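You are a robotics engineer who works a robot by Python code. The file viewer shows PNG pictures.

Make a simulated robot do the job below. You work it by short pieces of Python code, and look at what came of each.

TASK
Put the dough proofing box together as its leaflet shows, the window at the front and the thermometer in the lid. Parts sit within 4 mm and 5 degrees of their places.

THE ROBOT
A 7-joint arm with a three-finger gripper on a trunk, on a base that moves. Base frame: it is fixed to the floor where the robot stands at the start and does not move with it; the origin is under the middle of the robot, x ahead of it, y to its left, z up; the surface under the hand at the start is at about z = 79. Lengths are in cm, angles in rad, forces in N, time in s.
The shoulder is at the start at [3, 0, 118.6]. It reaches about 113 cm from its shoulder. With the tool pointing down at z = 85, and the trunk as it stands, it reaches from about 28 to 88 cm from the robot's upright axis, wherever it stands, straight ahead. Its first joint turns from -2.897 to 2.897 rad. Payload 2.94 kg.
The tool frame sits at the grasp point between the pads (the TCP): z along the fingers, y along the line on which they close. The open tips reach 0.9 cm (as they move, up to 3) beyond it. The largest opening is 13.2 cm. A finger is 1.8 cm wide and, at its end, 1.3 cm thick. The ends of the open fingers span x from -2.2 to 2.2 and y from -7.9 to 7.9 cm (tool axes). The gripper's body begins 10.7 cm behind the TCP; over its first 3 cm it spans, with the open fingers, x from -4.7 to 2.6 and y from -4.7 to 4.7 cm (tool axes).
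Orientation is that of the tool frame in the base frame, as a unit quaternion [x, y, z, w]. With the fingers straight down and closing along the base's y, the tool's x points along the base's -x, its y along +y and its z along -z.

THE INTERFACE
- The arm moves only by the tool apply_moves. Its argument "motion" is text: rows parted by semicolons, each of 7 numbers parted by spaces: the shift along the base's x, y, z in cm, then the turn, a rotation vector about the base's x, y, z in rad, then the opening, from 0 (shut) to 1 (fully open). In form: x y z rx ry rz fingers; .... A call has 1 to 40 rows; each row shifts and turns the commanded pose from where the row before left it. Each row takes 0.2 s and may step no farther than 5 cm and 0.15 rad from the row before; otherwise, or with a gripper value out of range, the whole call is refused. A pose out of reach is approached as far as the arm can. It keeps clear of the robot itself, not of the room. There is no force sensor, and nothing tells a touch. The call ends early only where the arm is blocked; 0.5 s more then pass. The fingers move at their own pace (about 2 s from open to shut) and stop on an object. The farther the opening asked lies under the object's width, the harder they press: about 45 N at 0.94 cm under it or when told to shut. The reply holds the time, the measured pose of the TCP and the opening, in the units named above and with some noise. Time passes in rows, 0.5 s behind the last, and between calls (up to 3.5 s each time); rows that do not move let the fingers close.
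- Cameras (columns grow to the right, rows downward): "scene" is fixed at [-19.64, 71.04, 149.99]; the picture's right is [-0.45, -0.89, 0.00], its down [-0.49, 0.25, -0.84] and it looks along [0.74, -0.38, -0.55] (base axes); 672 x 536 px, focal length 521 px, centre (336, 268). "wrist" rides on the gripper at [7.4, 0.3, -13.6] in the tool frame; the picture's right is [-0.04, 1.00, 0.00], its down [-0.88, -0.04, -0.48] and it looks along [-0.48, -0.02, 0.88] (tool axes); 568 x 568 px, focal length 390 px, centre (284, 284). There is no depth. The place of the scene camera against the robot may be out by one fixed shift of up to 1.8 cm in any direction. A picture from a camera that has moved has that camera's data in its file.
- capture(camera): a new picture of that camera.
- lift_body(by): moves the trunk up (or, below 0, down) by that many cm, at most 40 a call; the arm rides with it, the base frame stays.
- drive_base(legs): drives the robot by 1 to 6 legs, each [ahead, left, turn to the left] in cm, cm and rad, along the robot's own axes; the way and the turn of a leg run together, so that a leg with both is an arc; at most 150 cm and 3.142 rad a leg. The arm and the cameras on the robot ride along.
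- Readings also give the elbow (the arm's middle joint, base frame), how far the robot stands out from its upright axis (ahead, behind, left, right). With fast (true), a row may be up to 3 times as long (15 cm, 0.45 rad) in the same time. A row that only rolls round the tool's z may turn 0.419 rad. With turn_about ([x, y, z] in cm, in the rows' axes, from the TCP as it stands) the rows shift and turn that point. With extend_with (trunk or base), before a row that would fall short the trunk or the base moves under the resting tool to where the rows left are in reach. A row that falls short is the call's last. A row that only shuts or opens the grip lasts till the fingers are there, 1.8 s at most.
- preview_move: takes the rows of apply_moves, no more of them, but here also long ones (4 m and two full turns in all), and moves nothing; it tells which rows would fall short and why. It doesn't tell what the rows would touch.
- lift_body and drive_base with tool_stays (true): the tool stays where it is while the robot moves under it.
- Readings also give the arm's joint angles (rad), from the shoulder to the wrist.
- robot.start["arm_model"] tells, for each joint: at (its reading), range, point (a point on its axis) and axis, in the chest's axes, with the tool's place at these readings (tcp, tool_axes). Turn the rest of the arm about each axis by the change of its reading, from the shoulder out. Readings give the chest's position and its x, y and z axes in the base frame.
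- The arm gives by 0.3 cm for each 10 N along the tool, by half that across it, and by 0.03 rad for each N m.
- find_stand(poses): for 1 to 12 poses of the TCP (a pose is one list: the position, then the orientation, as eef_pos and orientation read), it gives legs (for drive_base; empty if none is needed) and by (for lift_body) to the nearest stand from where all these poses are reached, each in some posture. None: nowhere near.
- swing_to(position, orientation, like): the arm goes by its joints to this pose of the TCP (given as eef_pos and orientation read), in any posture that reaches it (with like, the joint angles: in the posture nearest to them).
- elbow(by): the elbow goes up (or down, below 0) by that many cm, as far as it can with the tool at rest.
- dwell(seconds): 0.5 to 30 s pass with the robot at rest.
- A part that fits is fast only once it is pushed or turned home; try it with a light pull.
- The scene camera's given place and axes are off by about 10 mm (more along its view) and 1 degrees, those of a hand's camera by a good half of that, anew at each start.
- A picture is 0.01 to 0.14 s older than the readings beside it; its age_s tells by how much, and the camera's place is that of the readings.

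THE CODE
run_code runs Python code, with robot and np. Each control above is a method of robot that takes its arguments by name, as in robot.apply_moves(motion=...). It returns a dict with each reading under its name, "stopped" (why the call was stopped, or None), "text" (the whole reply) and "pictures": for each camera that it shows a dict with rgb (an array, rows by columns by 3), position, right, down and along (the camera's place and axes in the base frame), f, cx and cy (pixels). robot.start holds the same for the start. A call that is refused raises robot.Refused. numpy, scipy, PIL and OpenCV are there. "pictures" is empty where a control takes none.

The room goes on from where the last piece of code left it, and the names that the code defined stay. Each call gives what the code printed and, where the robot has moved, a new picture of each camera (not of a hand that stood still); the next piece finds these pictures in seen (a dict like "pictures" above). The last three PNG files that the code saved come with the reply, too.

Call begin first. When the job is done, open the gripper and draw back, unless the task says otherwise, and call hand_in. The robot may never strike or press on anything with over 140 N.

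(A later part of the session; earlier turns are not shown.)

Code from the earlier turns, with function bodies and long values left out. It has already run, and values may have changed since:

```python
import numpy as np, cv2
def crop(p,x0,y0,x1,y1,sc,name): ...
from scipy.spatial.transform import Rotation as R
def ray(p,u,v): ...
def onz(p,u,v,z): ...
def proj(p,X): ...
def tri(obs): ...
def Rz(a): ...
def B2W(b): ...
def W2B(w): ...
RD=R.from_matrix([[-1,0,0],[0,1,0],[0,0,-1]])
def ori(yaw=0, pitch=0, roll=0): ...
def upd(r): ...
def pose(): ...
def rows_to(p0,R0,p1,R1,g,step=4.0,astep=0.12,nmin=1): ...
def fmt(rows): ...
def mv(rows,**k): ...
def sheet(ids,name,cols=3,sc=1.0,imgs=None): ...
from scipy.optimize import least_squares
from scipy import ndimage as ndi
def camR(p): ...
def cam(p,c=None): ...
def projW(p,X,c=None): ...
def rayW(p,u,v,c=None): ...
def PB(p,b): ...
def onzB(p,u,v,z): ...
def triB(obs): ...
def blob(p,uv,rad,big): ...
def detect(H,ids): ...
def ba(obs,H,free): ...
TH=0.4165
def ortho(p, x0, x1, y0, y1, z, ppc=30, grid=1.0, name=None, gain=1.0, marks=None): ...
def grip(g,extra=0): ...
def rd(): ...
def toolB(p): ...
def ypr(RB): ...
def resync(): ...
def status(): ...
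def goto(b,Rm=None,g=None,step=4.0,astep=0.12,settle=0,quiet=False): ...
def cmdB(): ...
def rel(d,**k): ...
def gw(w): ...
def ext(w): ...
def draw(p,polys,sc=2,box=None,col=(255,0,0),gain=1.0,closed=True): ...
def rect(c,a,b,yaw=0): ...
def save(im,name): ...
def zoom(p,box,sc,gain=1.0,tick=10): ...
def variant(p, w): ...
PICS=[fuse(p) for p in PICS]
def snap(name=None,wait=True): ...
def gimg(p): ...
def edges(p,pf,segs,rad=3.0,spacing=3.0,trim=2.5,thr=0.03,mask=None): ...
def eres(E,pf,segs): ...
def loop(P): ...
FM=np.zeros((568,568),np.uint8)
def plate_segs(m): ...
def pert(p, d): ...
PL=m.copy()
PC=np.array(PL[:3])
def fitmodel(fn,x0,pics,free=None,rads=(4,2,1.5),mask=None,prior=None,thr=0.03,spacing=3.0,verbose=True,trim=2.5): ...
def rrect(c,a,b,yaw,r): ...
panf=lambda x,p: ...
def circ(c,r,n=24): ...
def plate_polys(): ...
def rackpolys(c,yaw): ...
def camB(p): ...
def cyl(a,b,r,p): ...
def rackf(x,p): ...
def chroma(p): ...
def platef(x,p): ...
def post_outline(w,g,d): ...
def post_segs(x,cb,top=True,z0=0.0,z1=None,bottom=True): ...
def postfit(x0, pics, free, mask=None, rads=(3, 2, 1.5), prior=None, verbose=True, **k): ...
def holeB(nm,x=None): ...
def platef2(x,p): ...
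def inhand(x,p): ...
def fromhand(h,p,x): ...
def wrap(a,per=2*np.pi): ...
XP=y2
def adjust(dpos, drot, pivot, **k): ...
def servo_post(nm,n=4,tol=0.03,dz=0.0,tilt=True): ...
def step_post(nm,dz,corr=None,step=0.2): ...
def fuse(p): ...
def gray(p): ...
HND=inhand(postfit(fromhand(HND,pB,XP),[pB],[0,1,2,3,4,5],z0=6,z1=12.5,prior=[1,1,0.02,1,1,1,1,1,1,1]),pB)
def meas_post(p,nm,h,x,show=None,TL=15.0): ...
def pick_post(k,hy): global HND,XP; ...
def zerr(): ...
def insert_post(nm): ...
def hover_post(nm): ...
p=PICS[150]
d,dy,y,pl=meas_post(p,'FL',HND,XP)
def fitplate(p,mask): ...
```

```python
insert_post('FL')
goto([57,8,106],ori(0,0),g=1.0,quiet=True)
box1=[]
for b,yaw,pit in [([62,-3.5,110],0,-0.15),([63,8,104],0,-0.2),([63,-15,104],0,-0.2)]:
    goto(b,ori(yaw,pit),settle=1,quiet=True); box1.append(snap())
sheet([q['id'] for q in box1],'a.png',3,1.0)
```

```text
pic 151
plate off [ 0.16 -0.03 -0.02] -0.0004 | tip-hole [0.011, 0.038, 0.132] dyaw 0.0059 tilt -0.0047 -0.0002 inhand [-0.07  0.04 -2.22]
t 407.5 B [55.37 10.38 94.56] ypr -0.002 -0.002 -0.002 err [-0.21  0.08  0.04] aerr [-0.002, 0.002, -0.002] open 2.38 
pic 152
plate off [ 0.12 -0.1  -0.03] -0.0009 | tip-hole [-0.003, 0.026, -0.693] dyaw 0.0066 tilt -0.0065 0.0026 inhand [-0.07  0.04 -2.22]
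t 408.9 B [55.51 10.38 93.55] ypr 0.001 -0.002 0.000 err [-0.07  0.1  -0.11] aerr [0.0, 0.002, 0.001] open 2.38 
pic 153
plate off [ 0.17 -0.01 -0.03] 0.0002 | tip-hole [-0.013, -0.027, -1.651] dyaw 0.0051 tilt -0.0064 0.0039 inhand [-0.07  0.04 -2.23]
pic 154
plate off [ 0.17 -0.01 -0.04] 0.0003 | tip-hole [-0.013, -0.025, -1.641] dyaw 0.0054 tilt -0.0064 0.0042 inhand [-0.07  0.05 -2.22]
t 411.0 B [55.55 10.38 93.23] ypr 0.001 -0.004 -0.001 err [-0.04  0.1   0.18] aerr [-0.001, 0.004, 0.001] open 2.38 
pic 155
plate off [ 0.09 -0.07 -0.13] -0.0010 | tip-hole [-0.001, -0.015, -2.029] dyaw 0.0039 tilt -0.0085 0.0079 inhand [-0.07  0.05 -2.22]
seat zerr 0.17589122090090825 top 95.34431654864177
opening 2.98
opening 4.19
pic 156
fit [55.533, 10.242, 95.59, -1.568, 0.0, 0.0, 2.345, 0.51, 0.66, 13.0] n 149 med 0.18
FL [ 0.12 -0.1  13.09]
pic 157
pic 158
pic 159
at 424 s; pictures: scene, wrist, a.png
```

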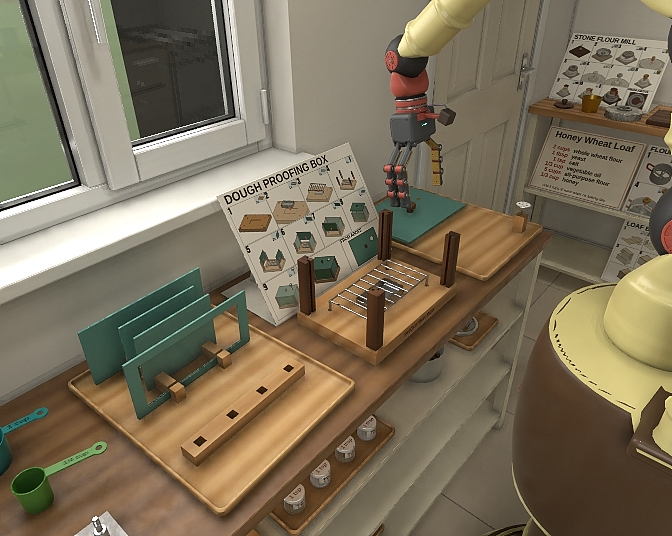

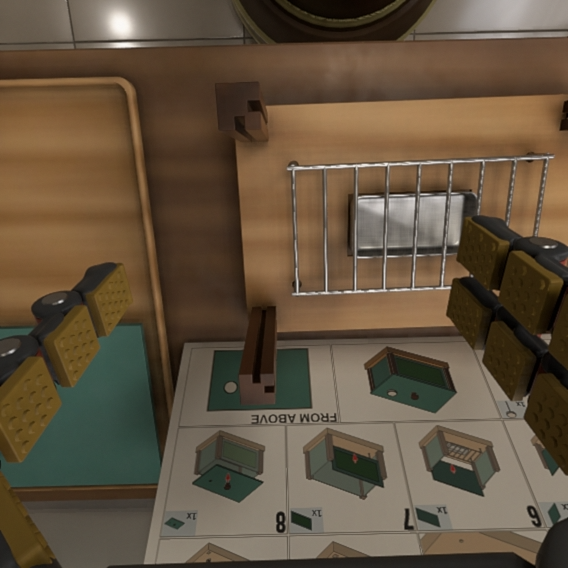

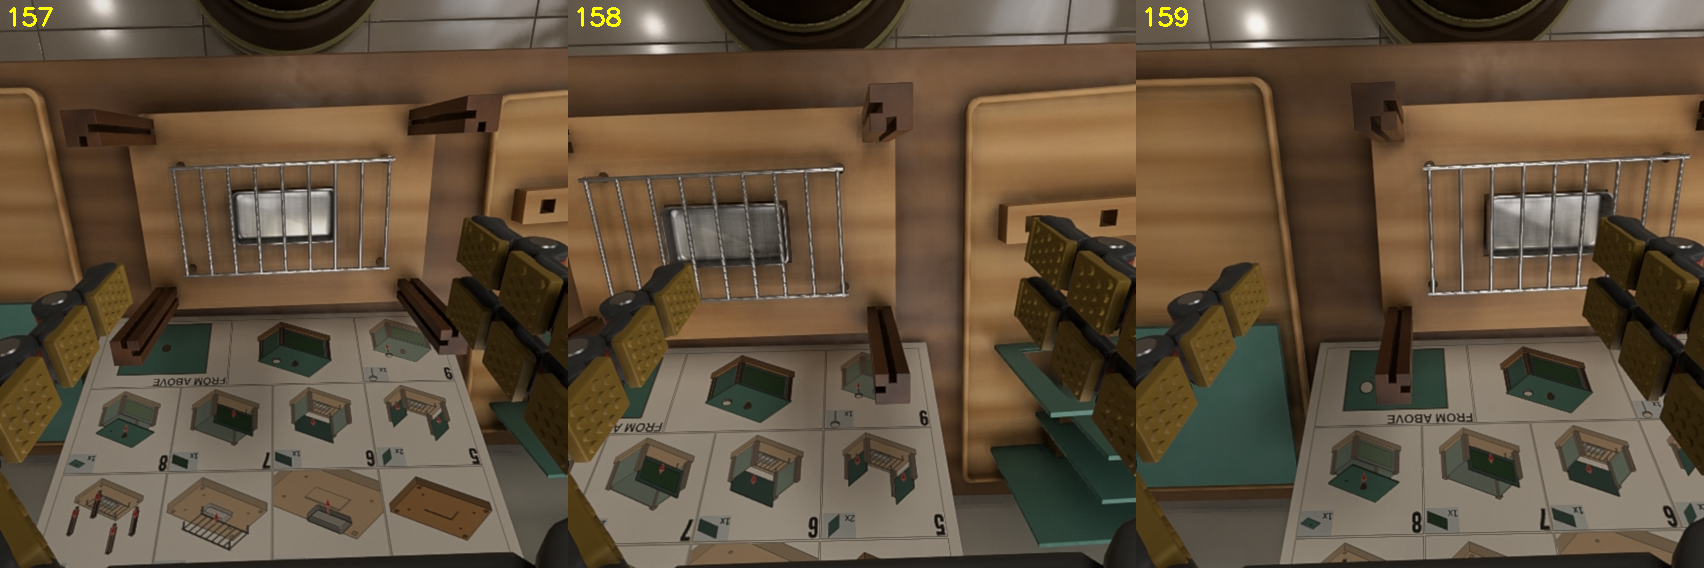

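```python
goto([63,20,108],ori(0,0),quiet=True)
pn=[]
for b,yaw,pit in [([70,30,104],0,0.25),([78,36,104],0,-0.1),([78,30,102],1.57,0),([83,28,101],1.57,0.0),([83,36,102],1.57,-0.2)]:
    goto(b,ori(yaw,pit),settle=1,quiet=True); pn.append(snap())
sheet([q['id'] for q in pn],'a.png',3,1.0)
```

```text
pic 160
pic 161
pic 162
pic 163
pic 164
at 438 s; pictures: scene, wrist, a.png
```

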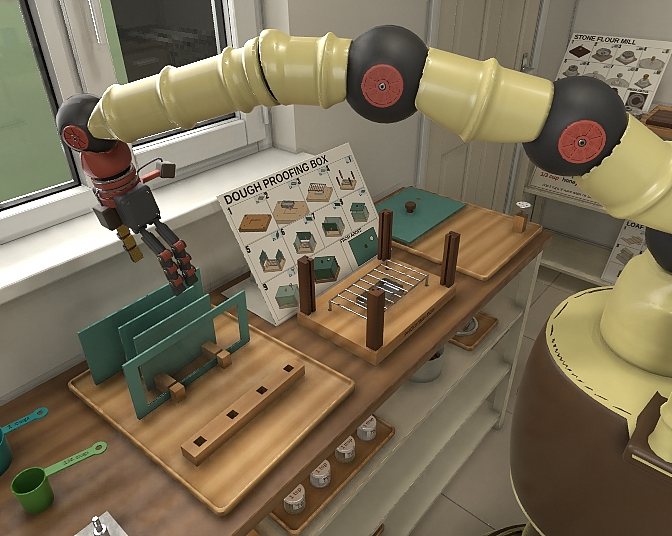

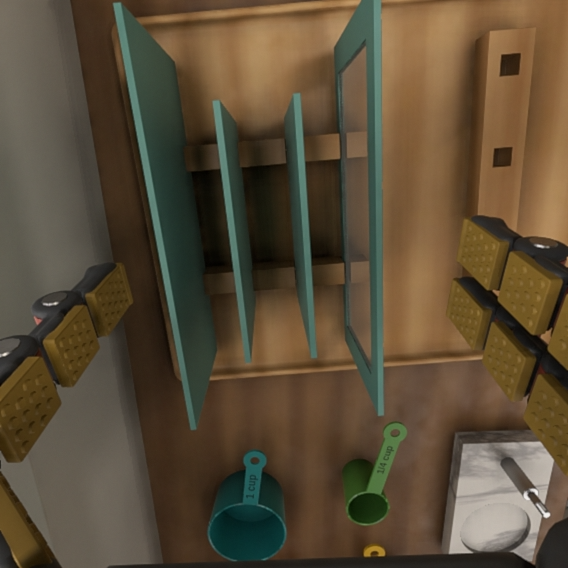

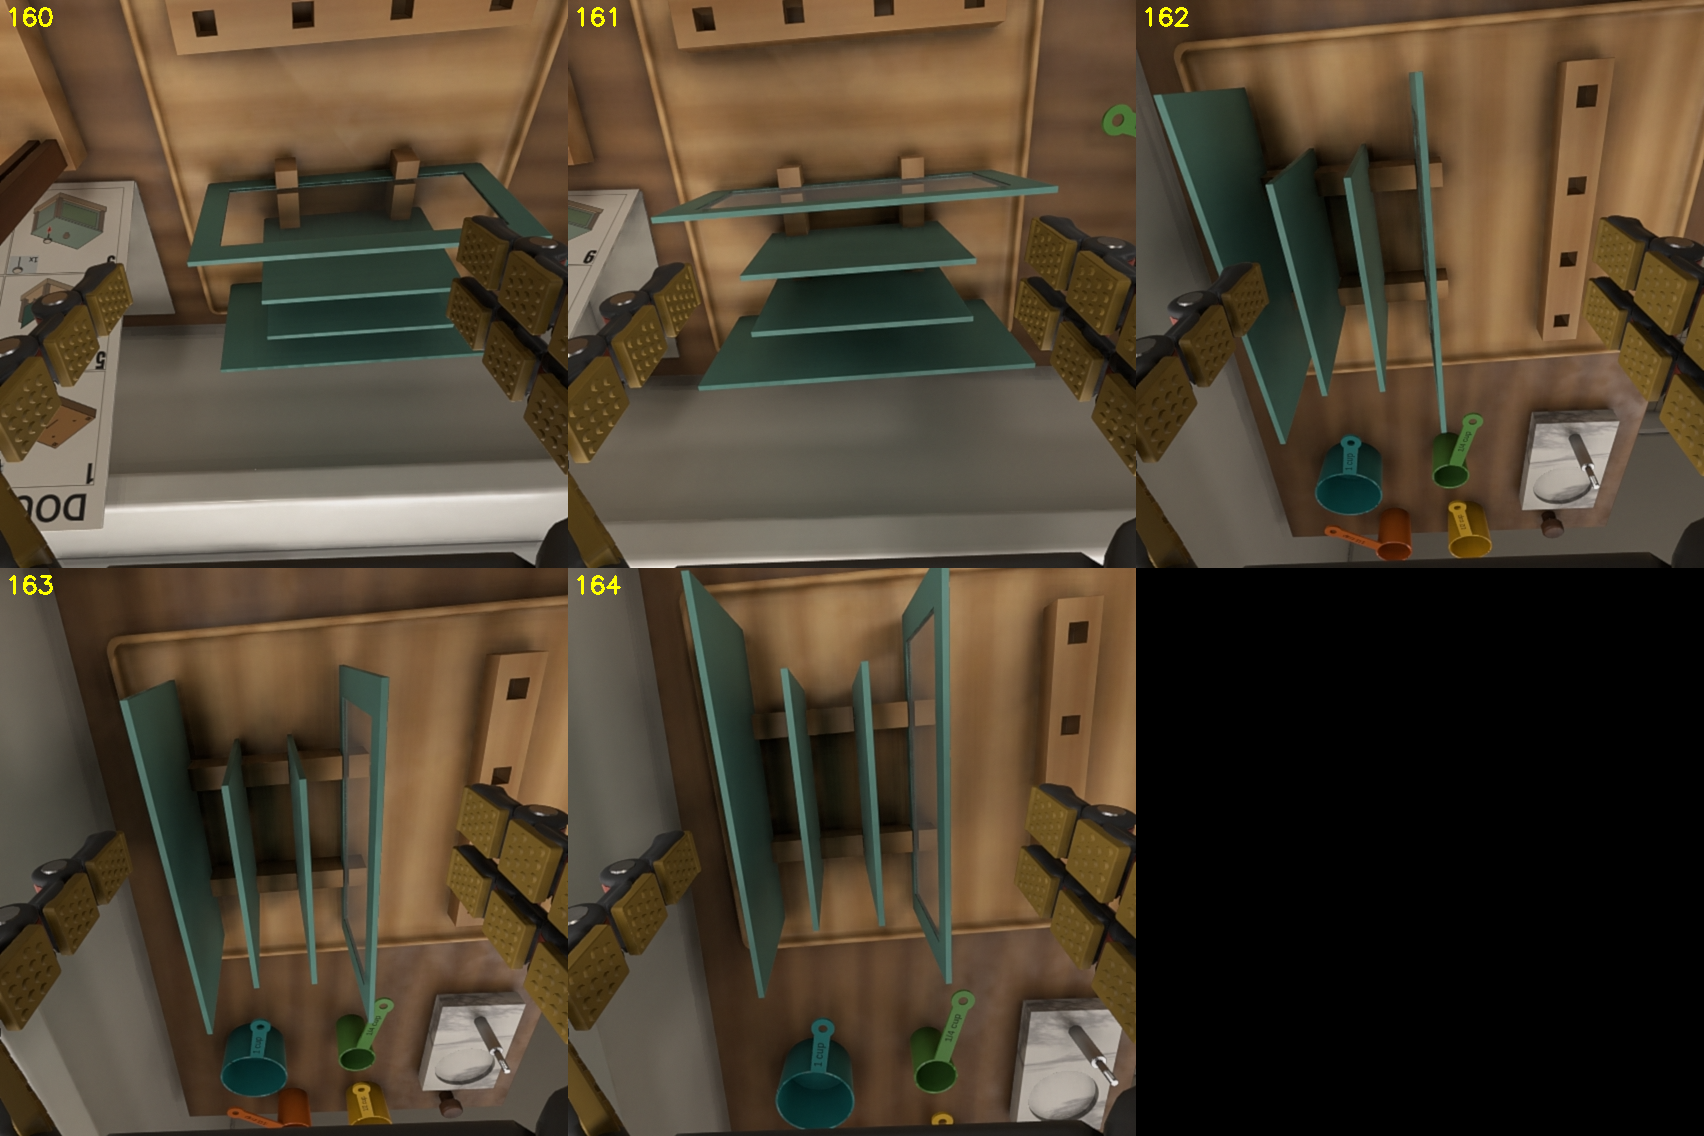

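```python
# panel: x = top centre(3), yaw (direction of its length = local x), tilt about local x (roll), pitch about local y, L,T,H
def panelQ(x): return Rz(x[3])*R.from_rotvec([x[4],x[5],0])
def panel_pts(x,loc): return np.array(x[:3])+panelQ(x).apply(loc)
def panel_segs(x,cb,xr=None):
    L,T,Hh=x[6:9]; cl=panelQ(x).inv().apply(cb-np.array(x[:3])); P=lambda a,b,c: panel_pts(x,[a*L/2,b*T/2,-c*Hh])
    vis={('x',1):cl[0]>L/2+0.3,('x',-1):cl[0]<-L/2-0.3,('y',1):cl[1]>T/2+0.5,('y',-1):cl[1]<-T/2-0.5}
    o=[(P(-1,s,0),P(1,s,0)) for s in (1,-1)]+[(P(s,-1,0),P(s,1,0)) for s in (1,-1)]
    for a in (1,-1):
        for b in (1,-1):
            if vis[('x',a)] or vis[('y',b)]: o.append((P(a,b,0),P(a,b,1)))
        if vis[('x',a)]: o.append((P(a,-1,1),P(a,1,1)))
        if vis[('y',a)]: o.append((P(-1,a,1),P(1,a,1)))
    return o
def panelfit(x0,pics,free,mask=None,rads=(3,2,1.5),prior=None,verbose=True):
    x0=np.array(x0,float)
    def fn(x,p): return panel_segs(x,x[:3]+panelQ(x).apply(panelQ(x0).inv().apply(camB(p)-x0[:3])))
    return fitmodel(fn,x0,pics,free=free,rads=rads,mask=mask,prior=prior,spacing=2.0,trim=1.5,verbose=verbose)
PAN={}
for nm,c,L in [('win',(77.25,36.15),26.4),('s1',(81.73,36.3),16.4),('s2',(86.22,36.47),16.4),('bk',(90.72,36.63),26.4)]:
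    x=[c[0],c[1],92.5,np.pi/2+0.036,0,0,L,0.4,13]
    x=panelfit(x,pn,[0,1,2,3],mask=FM,rads=(4,3),verbose=False)
    PAN[nm]=panelfit(x,pn,list(range(9)),mask=FM,rads=(3,2,2))
sheet([160,163],'a.png',2,1.0,[draw(q,[np.array(s) for k in PAN for s in panel_segs(PAN[k],camB(q))],2,bx,gain=1.2) for q,bx in ((pn[0],(160,60,560,500)),(pn[3],(60,60,460,500)))])
print('leaflet TL',triB([(160,103,528),(0,568-277/2,568-219/2)]),'BL',triB([(160,133,181),(0,568-322/2,568-1020/2),(161,636-568,190)]))
def linefit(obs):
    # horizontal line along y: find x,z
    A=[];b=[]
    for i,u,v in obs:
        o,d=rayW(PICS[i],u,v); o=W2B(o);d=W2B(d); A.append([d[2],-d[0]]); b.append(d[2]*o[0]-d[0]*o[2])
    return np.linalg.lstsq(np.array(A),np.array(b),rcond=None)[0]
print('sill lower',linefit([(160,284,468),(161,284,514)]),'upper',linefit([(160,284,498),(161,284,549)]))
print('table back',onzB(PICS[160],200,325,79.0),onzB(PICS[163],100,200,79))
```

```text
fit [77.229, 35.892, 92.888, 1.609, -0.007, 0.007, 26.094, 0.415, 13.203] n 2473 med 0.42
fit [81.711, 36.025, 92.922, 1.609, 0.002, 0.002, 16.112, 0.425, 12.585] n 1447 med 0.39
fit [86.185, 36.363, 92.913, 1.61, -0.041, -0.001, 16.397, 0.433, 13.554] n 1701 med 0.26
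fit [90.839, 36.647, 92.606, 1.613, -0.042, -0.006, 26.716, 0.421, 13.613] n 2406 med 0.37
leaflet TL (array([ 92.71,  15.35, 105.66]), [[-0.0, 0.1], [0.0, -0.1]]) BL (array([77.5 , 15.38, 79.86]), [[-0.1, -0.6], [-0.8, 2.3], [0.3, -1.0]])
sill lower [ 95.86 100.46] upper [ 95.01 103.27]
table back [99.96 17.85 79.  ] [99.84 30.58 79.  ]
at 438 s; pictures: a.png
```

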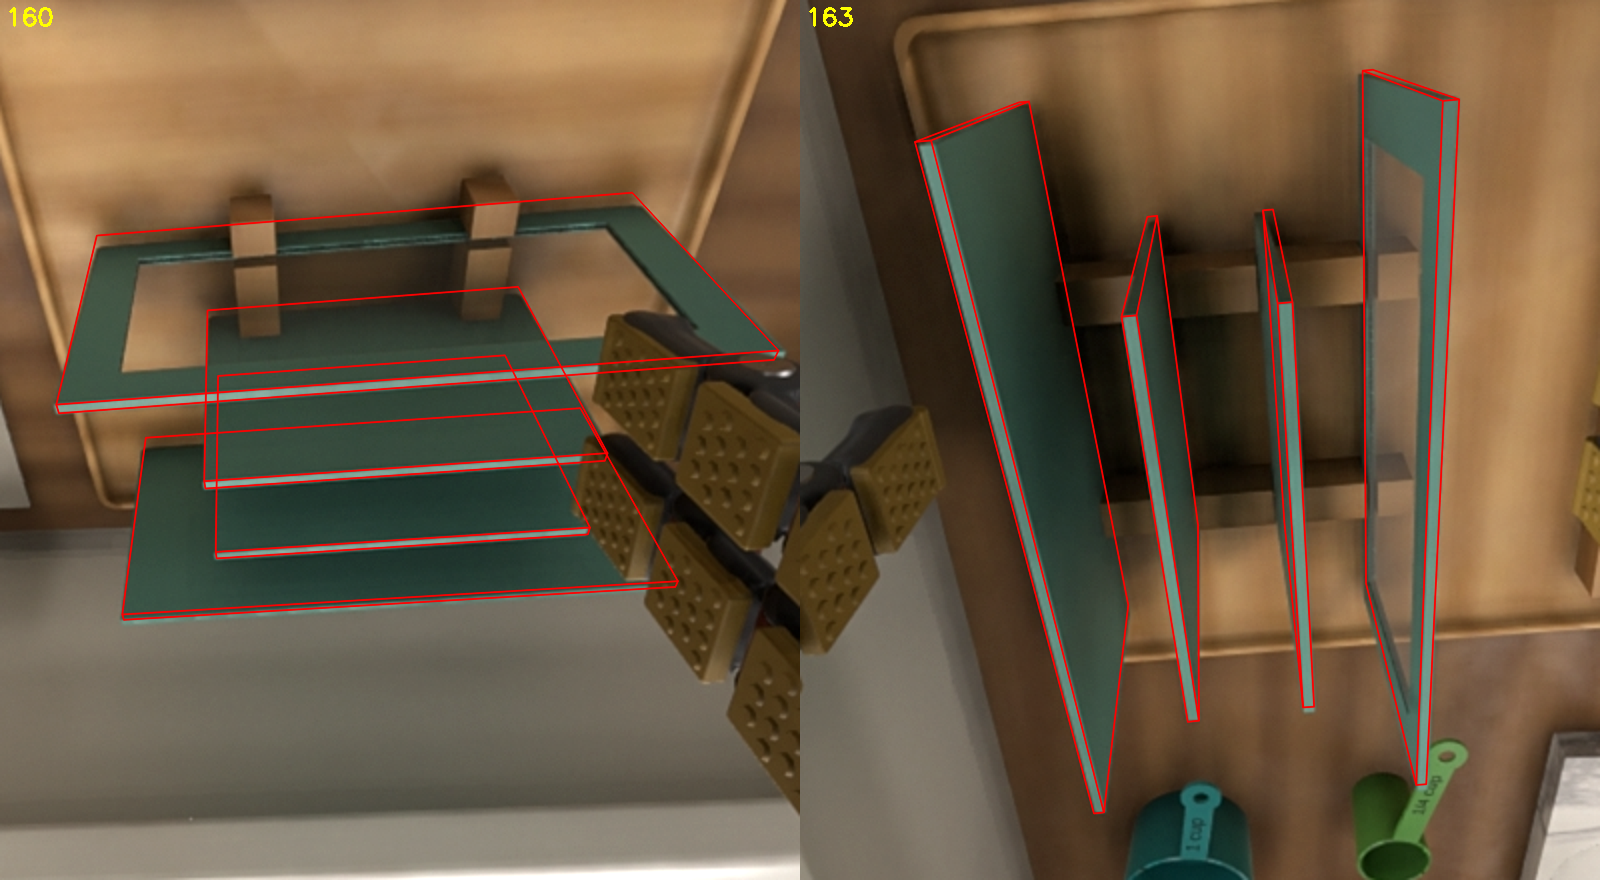

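```python
for nm,c,L in [('win',(77.25,36.1),26.4),('s1',(81.73,36.2),16.4),('s2',(86.2,36.4),16.4),('bk',(90.72,36.55),26.4)]:
    x=[c[0],c[1],92.85,np.pi/2+0.038,-0.04,0,L,0.42,13.0]
    x=panelfit(x,pn,[0,1,2,3,4],mask=FM,rads=(4,3),verbose=False)
    PAN[nm]=panelfit(x,pn,[0,1,2,3,4,6,7,8],mask=FM,rads=(3,2,2))
sheet([160,163,161,164],'a.png',2,1.0,[draw(q,[np.array(s) for k in PAN for s in panel_segs(PAN[k],camB(q))],1.8,bx,gain=1.2) for q,bx in ((pn[0],(130,60,560,500)),(pn[3],(60,60,490,500)),(pn[1],(70,60,500,500)),(pn[4],(60,0,490,440)))])
save(zoom(pn[0],(170,140,330,290),8,1.3),'b.png')
```

```text
fit [77.223, 35.949, 92.919, 1.609, -0.033, 0.0, 26.283, 0.416, 11.188] n 2757 med 0.39
fit [81.703, 36.159, 92.929, 1.609, -0.034, 0.0, 16.378, 0.422, 12.719] n 1766 med 0.32
fit [86.185, 36.367, 92.914, 1.61, -0.041, 0.0, 16.4, 0.433, 13.555] n 1703 med 0.25
fit [90.742, 36.582, 92.767, 1.609, -0.035, 0.0, 26.487, 0.426, 12.73] n 2439 med 0.37
at 438 s; pictures: a.png, b.png
```

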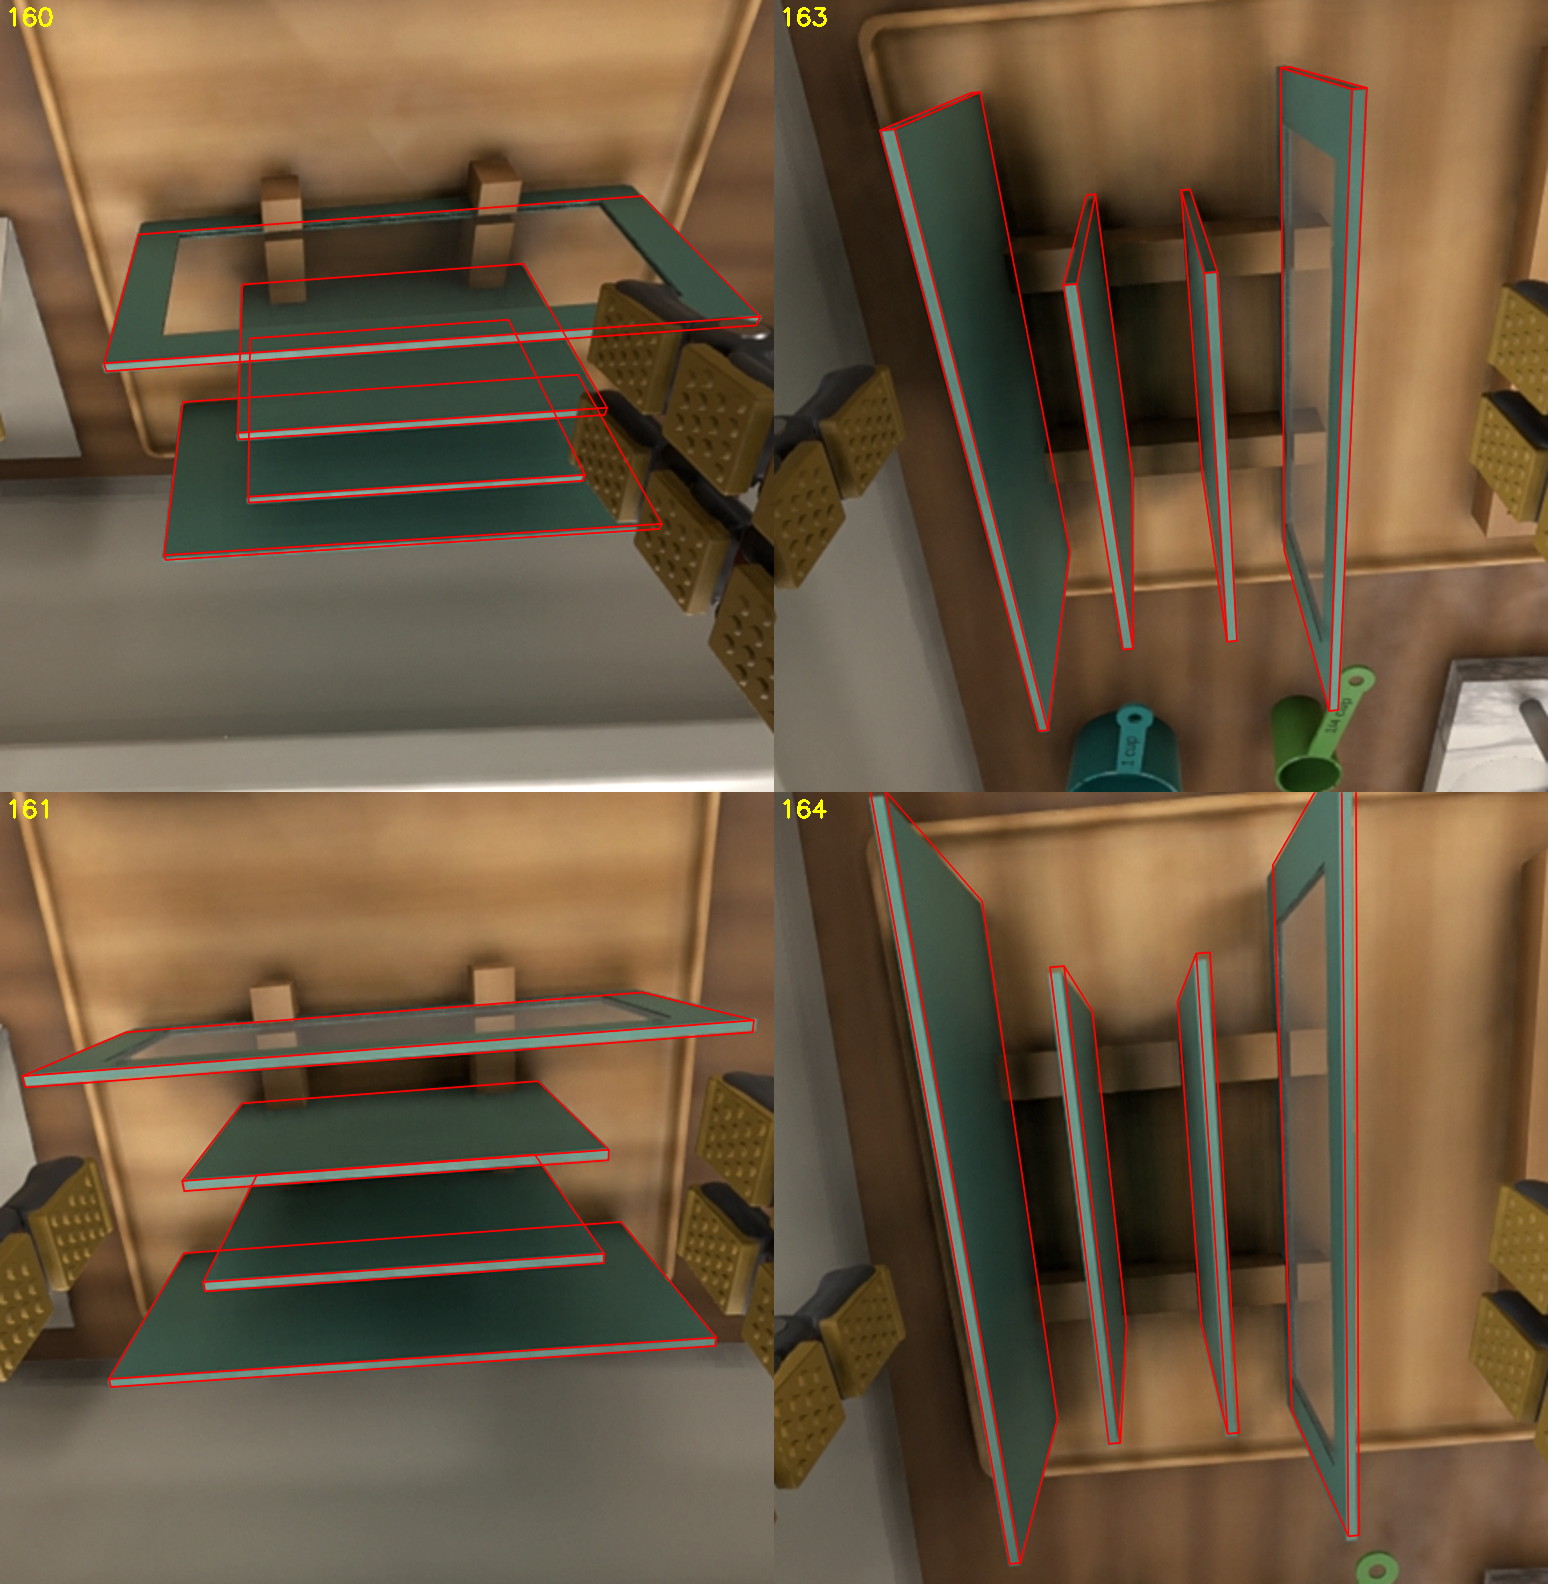

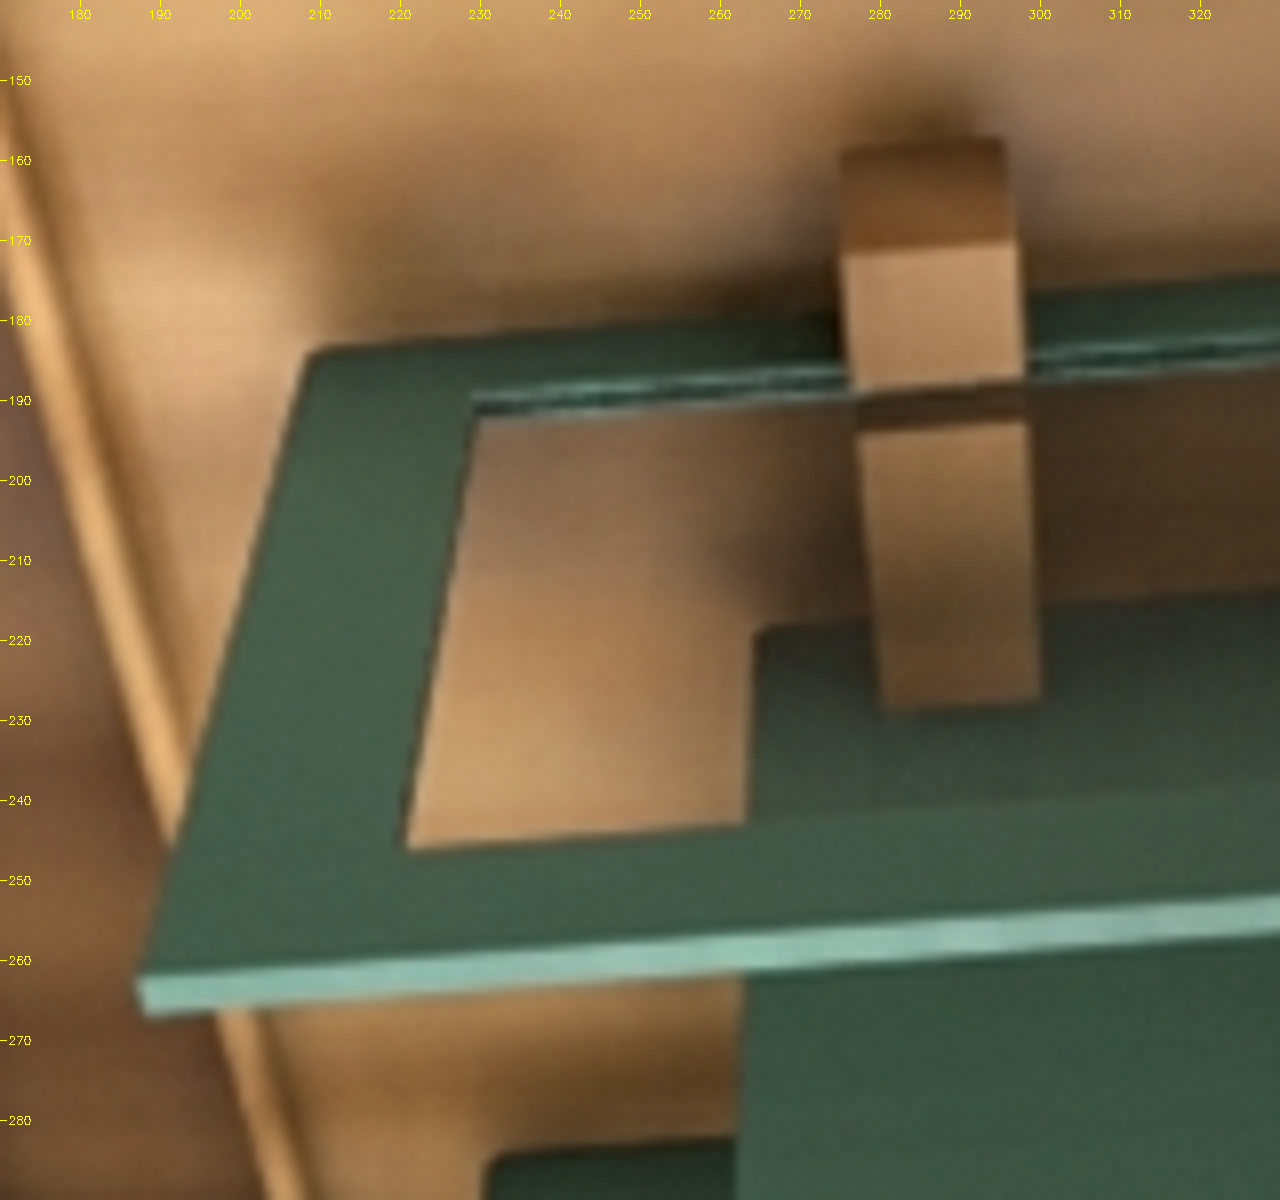

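```python
KYAW={'FR':0,'BR':np.pi/2,'BL':np.pi,'FL':-np.pi/2}
NMS=['FR','BR','BL','FL']
def box_posts(off):
    return {nm:np.r_[holeB(nm)+[off[i,0],off[i,1],13.0+off[i,3]],KYAW[nm]+off[i,2],0,0,2.335,0.525,0.675,13.0] for i,nm in enumerate(NMS)}
def hit(cb,X,boxes):
    X=np.atleast_2d(X); out=np.zeros(len(X),bool)
    for c,Q,h in boxes:
        o=Q.inv().apply(cb-c); d=Q.inv().apply(X-cb); d=np.where(abs(d)<1e-9,1e-9,d)
        t1=(-h-o)/d; t2=(h-o)/d; tn=np.minimum(t1,t2).max(1); tf=np.maximum(t1,t2).min(1)
        out|=(tn<tf)&(tn<1-0.25/np.linalg.norm(X-cb,axis=1))&(tf>0)
    return out
def postbox(x,e=-0.02): return (np.array(x[:3])-[0,0,6.5],Rz(x[3]),np.array([1.165+e,1.165+e,6.5+e]))
def panelbox(x,e=0.0): return (panel_pts(x,[0,0,-x[8]/2]),panelQ(x),np.array([x[6]/2+e,x[7]/2+e,x[8]/2+e]))
def vedges(p,segs,boxes,**k):
    E=edges(p,lambda X:PB(p,X),segs,**k)
    if E is None: return None
    S=np.array(segs,float); X=S[E[0],0]+E[1][:,None]*(S[E[0],1]-S[E[0],0]); ok=~hit(camB(p),X,boxes)
    return tuple(e[ok] for e in E)
def box_segs(off,cb):
    segs=loop(rect(PC,PL[4],PL[5]))
    for nm,x in box_posts(off).items(): segs+=post_segs(x,cb)
    return segs
def rob(r,s=0.5): return np.sign(r)*np.sqrt(s*s*np.log1p(r**2/(s*s)))
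OFF=np.zeros((4,4)); EXTRA=[]   # EXTRA: panels already in the box
def locate(p,mask,held=None,rads=(3,2,1.5),d0=None):
    """correct the picture's pose so that it matches the box model"""
    t=toolB(p)[0]; d=np.zeros(6) if d0 is None else d0.copy()
    if d0 is None: d[:3]=-B2W([0.0065*(t[1]-PC[1])+0.05,-0.005*(t[0]-PC[0])-0.05,-0.05])
    dp=d.copy(); segs=box_segs(OFF,camB(p))
    boxes=[postbox(x) for x in box_posts(OFF).values()]+[panelbox(x,0.03) for x in EXTRA]+([panelbox(held,0.15)] if held is not None else [])
    for rad in rads:
        E=vedges(pert(p,d),segs,boxes,rad=rad,mask=mask,spacing=2.0,trim=2.0)
        f=lambda y: np.r_[rob(eres(E,lambda X:PB(pert(p,y),X),segs))/0.8,(y-dp)[:3]/0.1,y[3:]/0.003]
        rr=least_squares(f,d,x_scale=[1,1,1,.03,.03,.03]); d=rr.x
    q=pert(p,d); q['d']=d; q['nE']=len(E[0]); q['med']=np.median(abs(eres(E,lambda X:PB(q,X),segs)))
    return q
def fit_off(pics,masks,nit=2):
    global OFF
    qs=[locate(p,m_) for p,m_ in zip(pics,masks)]; Dd=np.array([q['d'] for q in qs])
    for it in range(nit):
        boxes=[postbox(x) for x in box_posts(OFF).values()]+[panelbox(x,0.03) for x in EXTRA]
        cbs=[camB(p) for p in pics]; P_=box_posts(OFF)
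        def segs_for(off,k):
            s=loop(rect(PC,PL[4],PL[5]))
            for nm,x in box_posts(off).items(): s+=post_segs(x,x[:3]+Rz(x[3]-P_[nm][3]).apply(cbs[k]-P_[nm][:3]))
            return s
        Es=[vedges(pert(p,Dd[k]),segs_for(OFF,k),boxes,rad=2.0 if it==0 else 1.5,mask=masks[k],spacing=2.0,trim=2.0) for k,p in enumerate(pics)]
        def f(x):
            off=np.c_[x[:12].reshape(4,3),np.full(4,x[12])]; DD=x[13:].reshape(-1,6)
            return np.concatenate([np.r_[rob(eres(Es[k],lambda X:PB(pert(p,DD[k]),X),segs_for(off,k)))/0.8,DD[k,:3]/0.12,DD[k,3:]/0.003] for k,p in enumerate(pics)])
        rr=least_squares(f,np.r_[OFF[:,:3].ravel(),OFF[0,3],Dd.ravel()],x_scale='jac',max_nfev=8)
        OFF=np.c_[rr.x[:12].reshape(4,3),np.full(4,rr.x[12])]; Dd=rr.x[13:].reshape(-1,6)
    print(NMS,np.round(OFF,3).tolist()); print([np.r_[W2B(d[:3]),W2B(d[3:])*100].round(2).tolist() for d in Dd])
    return [pert(p,d) for p,d in zip(pics,Dd)]
import time; t0=time.time()
qs=fit_off(box1,[FM]*3); print(time.time()-t0)
save(draw(qs[0],[np.array(s) for s in box_segs(OFF,camB(qs[0]))],3.2,(50,80,520,390),gain=1.4),'a.png')
```

```text
['FR', 'BR', 'BL', 'FL'] [[-0.007, 0.042, 0.001, 0.122], [-0.03, 0.059, -0.0, 0.122], [-0.014, -0.021, -0.001, 0.122], [0.036, -0.028, 0.006, 0.122]]
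[[-0.0, 0.05, 0.07, 0.09, 0.15, 0.02], [-0.13, 0.03, 0.07, 0.07, -0.01, 0.16], [0.03, 0.12, 0.0, -0.25, -0.08, 0.06]]
9.971899271011353
at 438 s; pictures: a.png
```

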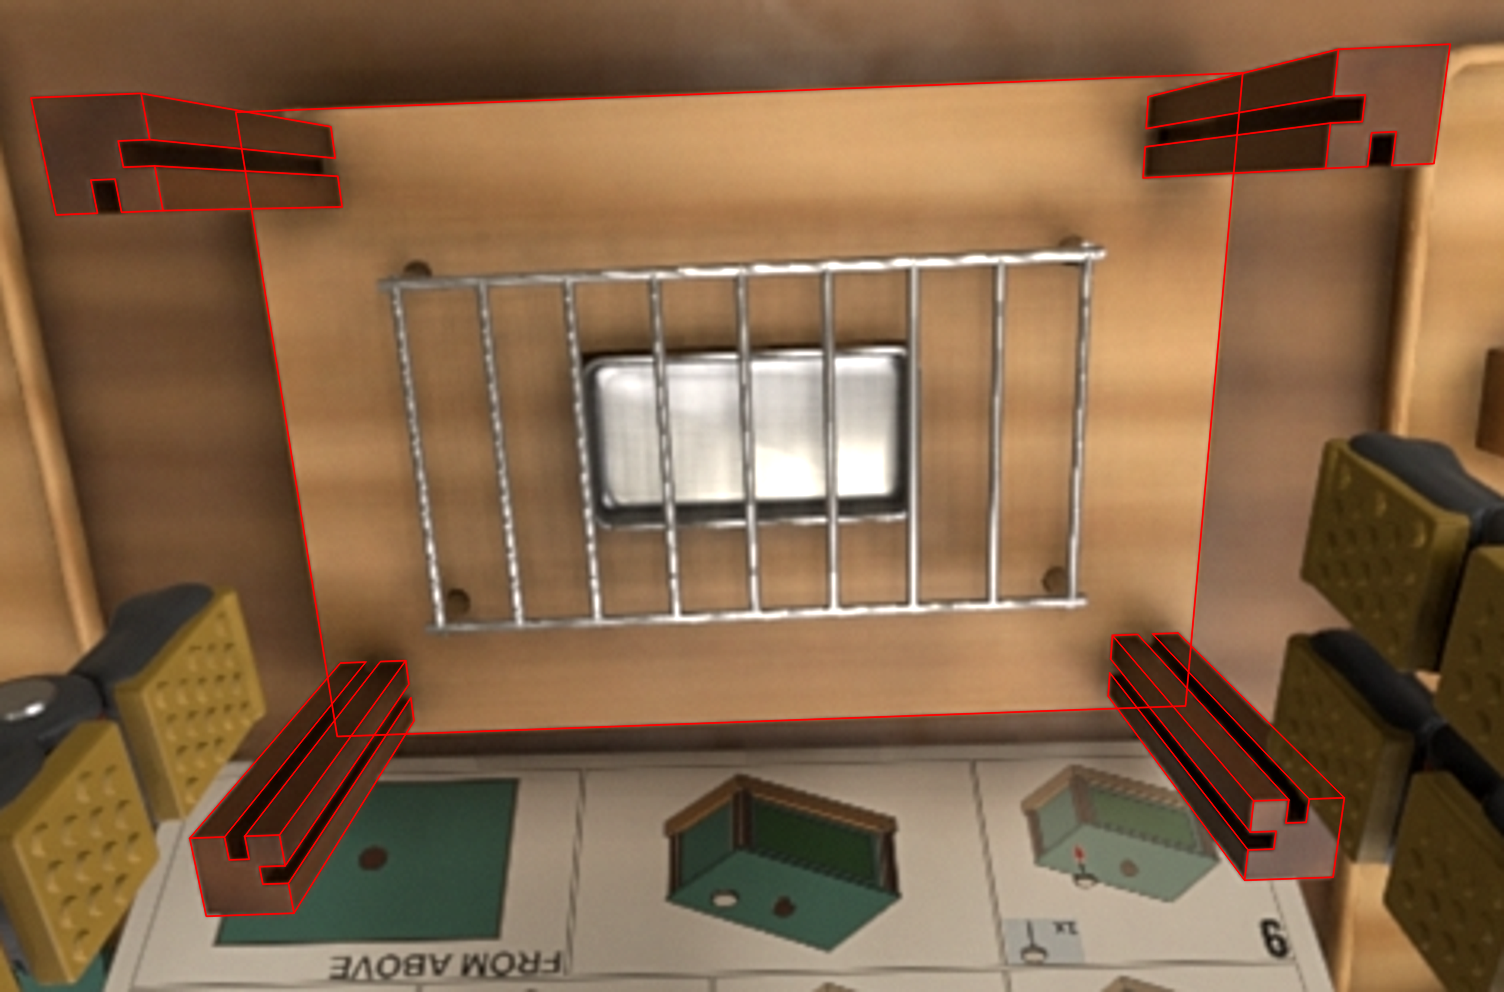

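```python
def box_posts(off):
    return {nm:np.r_[holeB(nm)+[off[i,0],off[i,1],13.0+off[i,3]],KYAW[nm]+off[i,2],0,0,2.335,0.525,0.675,13.0+off[i,3]] for i,nm in enumerate(NMS)}
goto([70,25,108],ori(1.57,0),quiet=True)
for b,yaw,pit in [([64,6,106],1.57,-0.15),([64,-9,108],1.57,-0.2),([64,-12,106],-1.57,-0.15),([64,3,108],-1.57,-0.2)]:
    goto(b,ori(yaw,pit),settle=1,quiet=True); box1.append(snap())
qs=fit_off(box1,[FM]*len(box1),nit=3)
goto([66,15,108],ori(0.5,0),quiet=True)
def panel_grasp_pose(x,near=5.0,depth=2.3):
    return panel_pts(x,[-x[6]/2+near,0,-depth]),ori(x[3],0,x[4])
for k in PAN: PAN[k][7]=0.42; PAN[k][8]=12.75; PAN[k][4]=-0.035; PAN[k][2]=92.88; PAN[k][6]=16.4 if k[0]=='s' else 26.4
x=PAN['s1']; g,Rg=panel_grasp_pose(x); up=panelQ(x).apply([0,0,1])
goto(g+up*12,Rg,g=gw(2.2),quiet=True)
goto(g+up*6.5,settle=1); p0=snap()
save(draw(p0,[np.array(s) for s in panel_segs(x,camB(p0))],2.4,gain=1.3),'a.png')
```

```text
pic 165
pic 166
pic 167
pic 168
['FR', 'BR', 'BL', 'FL'] [[-0.015, 0.021, -0.0, 0.056], [-0.005, 0.036, -0.002, 0.056], [0.003, 0.004, 0.001, 0.056], [0.034, -0.005, 0.003, 0.056]]
[[-0.01, 0.05, 0.06, 0.07, 0.11, 0.03], [-0.14, 0.06, 0.04, -0.03, -0.04, 0.16], [0.03, 0.09, -0.01, -0.15, -0.08, 0.05], [-0.1, 0.02, 0.12, 0.12, -0.0, 0.04], [0.01, 0.06, -0.02, 0.26, -0.01, 0.02], [0.16, -0.03, 0.08, 0.05, -0.03, 0.02], [-0.05, 0.02, 0.05, 0.08, 0.05, 0.01]]
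t 462.7 B [81.29 33.09 97.21] ypr 1.608 0.000 -0.031 err [-0.39  0.14  0.13] aerr [0.0, 0.004, -0.001] open 2.15 
pic 169
at 463 s; pictures: scene, wrist, a.png
```

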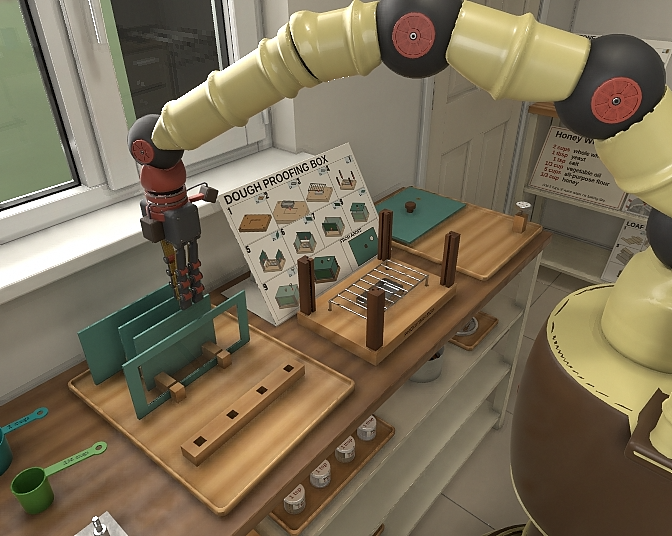

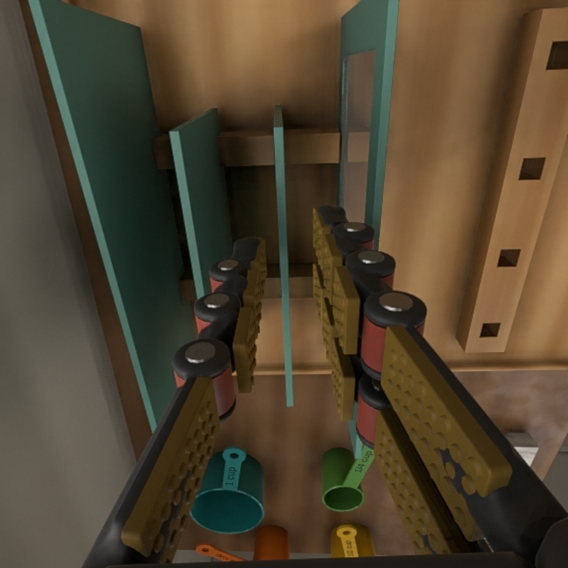

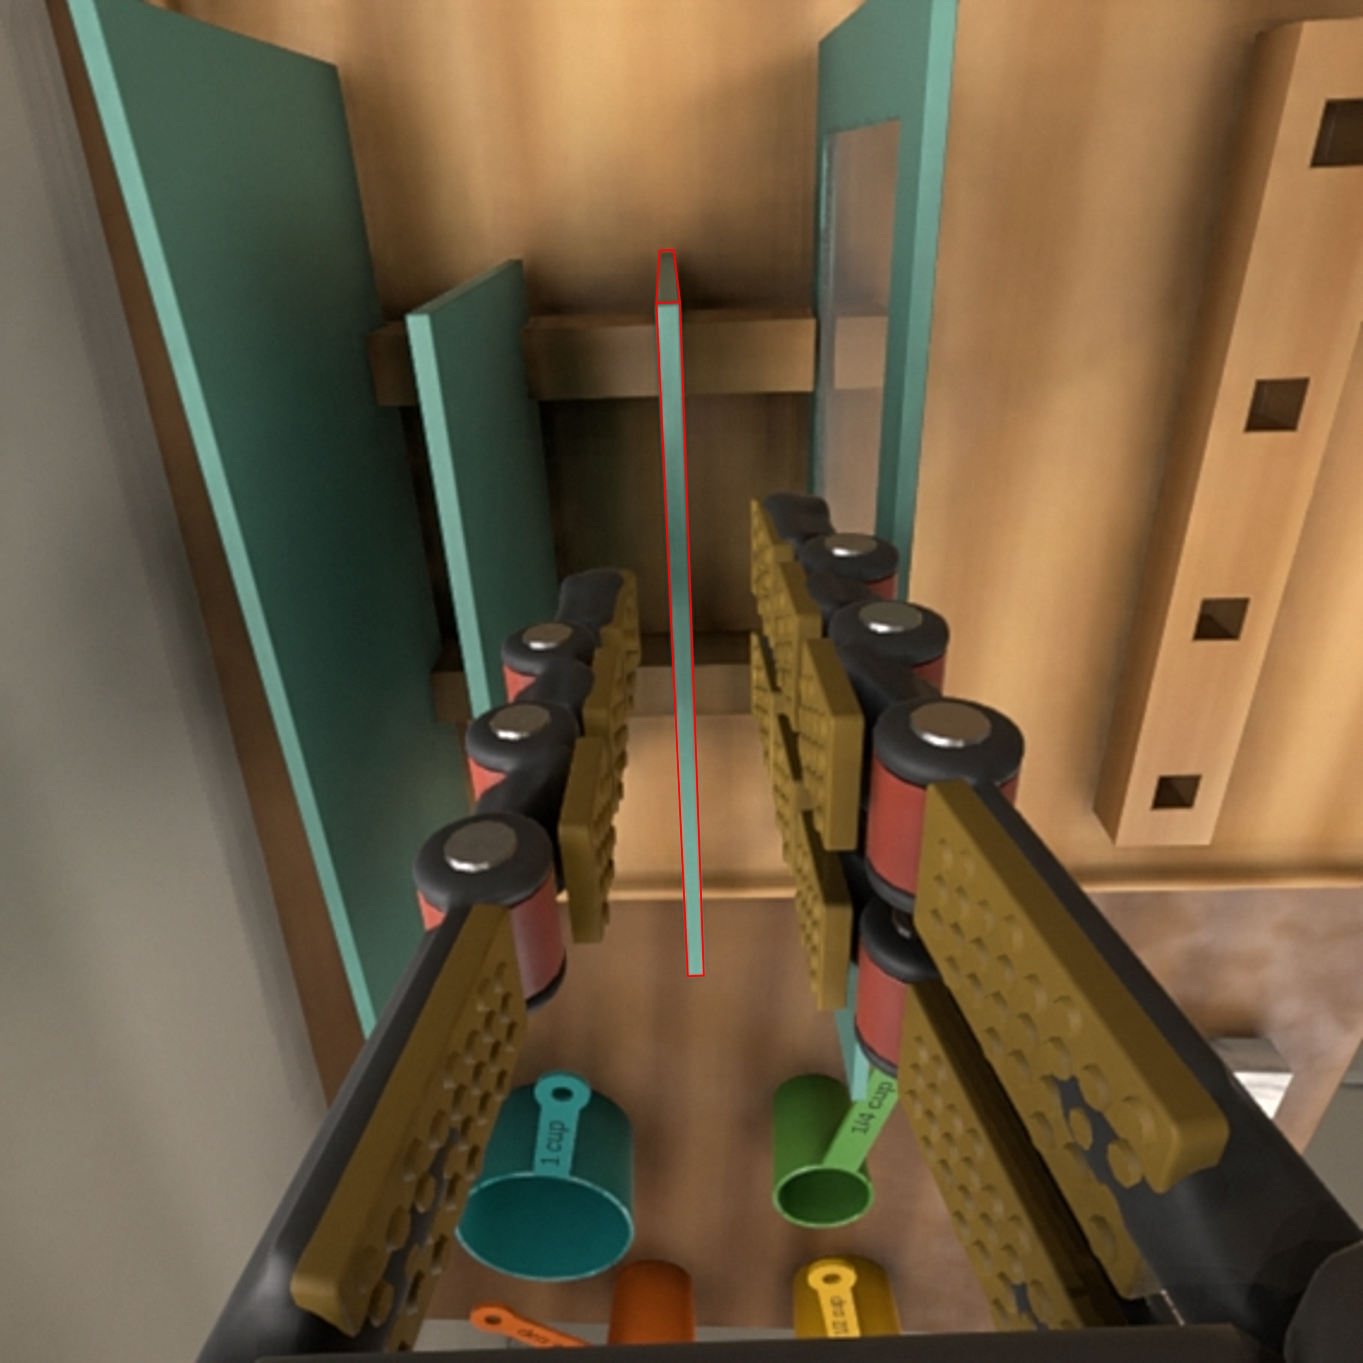

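```python
def green(p):
    q=dict(p); a=p['rgb'].astype(float); c=(a[...,1]-a[...,0])/(a[...,0]+a[...,1]+20)
    g=ndi.spline_filter(ndi.gaussian_filter(c*3,0.5),3); q['g']=[g,g,gimg(p)[1]]; return q
PM=np.zeros((568,568),np.uint8); PM[200:425,200:400]=1; PM[545:]=1
def panel_inhand(x,p):
    t,Q=toolB(p); return Q.inv().apply(np.array(x[:3])-t), Q.inv()*panelQ(x)
def panel_fromhand(h,p,x):
    t,Q=toolB(p); y=np.array(x,float); y[:3]=t+Q.apply(h[0]); Rm=Q*h[1]
    ex=Rm.apply([1,0,0]); y[3]=np.arctan2(ex[1],ex[0]); rv=(Rz(-y[3])*Rm).as_rotvec(); y[4:6]=rv[:2]; return y
def showh(h):
    e=(h[1]*RD).as_rotvec() if False else (RD*h[1]).as_rotvec()
    return 'inhand pos %s rot(roll,pitch,yaw) %s'%(np.round(h[0],3).tolist(),np.round(e,4).tolist())
def fit_held(x,p,mask=PM,free=(0,1,2,3,4,5),prior=(0.3,0.3,0.004,0.05,0.05,0.0005,1,1,1),rads=(3,2,1.5)):
    return panelfit(x,[green(p)],list(free),mask=mask,prior=list(prior),rads=rads,verbose=False)
def pick_panel(nm,near=5.0,depth=2.3,flip=False):
    global HP,XPN
    x=PAN[nm].copy()
    if flip: x[3]-=np.pi; x[4]*=-1
    g,Rg=panel_grasp_pose(x,near,depth); up=panelQ(x).apply([0,0,1])
    p0=snap(); x=fit_held(x,p0,mask=None,free=(0,1,3,4)); print(np.round(x,3).tolist())
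    g,Rg=panel_grasp_pose(x,near,depth); e=cmdB()-toolB(p0)[0]; e[2]=0
    goto(g+e,Rg,step=1.5,settle=1)
    for i in range(3):
        p1=snap(); x=fit_held(x,p1,mask=None,free=(0,1,3,4)); g,Rg=panel_grasp_pose(x,near,depth); t,Q=toolB(p1)
        d=g-t; dr=(Rz(-TH)*Rg*Q.inv()).as_rotvec(); print('rel',d,np.round(dr,4).tolist())
        assert np.linalg.norm(d)<0.6
        n=panelQ(x).apply([0,1,0])
        if abs(d@n)<0.07 and np.linalg.norm(dr)<0.008: break
        adjust(d*[1,1,0],dr,cmdB(),settle=1,quiet=True)
    print(showh(panel_inhand(x,p1)))
    grip(gw(1.0)); grip(0.0,1); p2=snap()
    x=fit_held(x,p2); HP=panel_inhand(x,p2); print(showh(HP))
    rel(up*1.0,step=0.5,quiet=True); rel(up*3.0,step=1.0,settle=1); p3=snap()
    XPN=fit_held(panel_fromhand(HP,p3,x),p3); HP=panel_inhand(XPN,p3); print(showh(HP))
    sheet([p1['id'],p3['id']],'a.png',2,1.0,[draw(q,[np.array(s) for s in panel_segs(yy,camB(q))],3,(180,90,400,568),gain=1.3) for q,yy in ((p2,x),(p3,XPN))])
pick_panel('s1')
```

```text
pic 170
[81.741, 36.222, 92.88, 1.61, -0.034, 0.0, 16.4, 0.42, 12.75]
t 465.4 B [81.82 32.84 90.65] ypr 1.608 0.000 -0.031 err [-0.34  0.11  0.07] aerr [0.0, 0.003, -0.002] open 2.15 
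pic 171
rel [-0.05  0.03 -0.03] [0.0003, -0.002, 0.0041]
inhand pos [-3.234, 0.063, -2.276] rot(roll,pitch,yaw) [-0.002, -0.0003, 0.0041]
opening 0.94
opening 0.41
pic 172
inhand pos [-3.23, 0.025, -2.234] rot(roll,pitch,yaw) [-0.0013, -0.0041, 0.0054]
t 470.8 B [81.86 32.9  94.63] ypr 1.608 -0.005 -0.026 err [-0.16  0.17  0.05] aerr [-0.005, 0.007, -0.002] open 0.41 
pic 173
inhand pos [-3.237, 0.033, -2.234] rot(roll,pitch,yaw) [-0.0047, -0.0058, 0.0051]
at 471 s; pictures: scene, wrist, a.png
```

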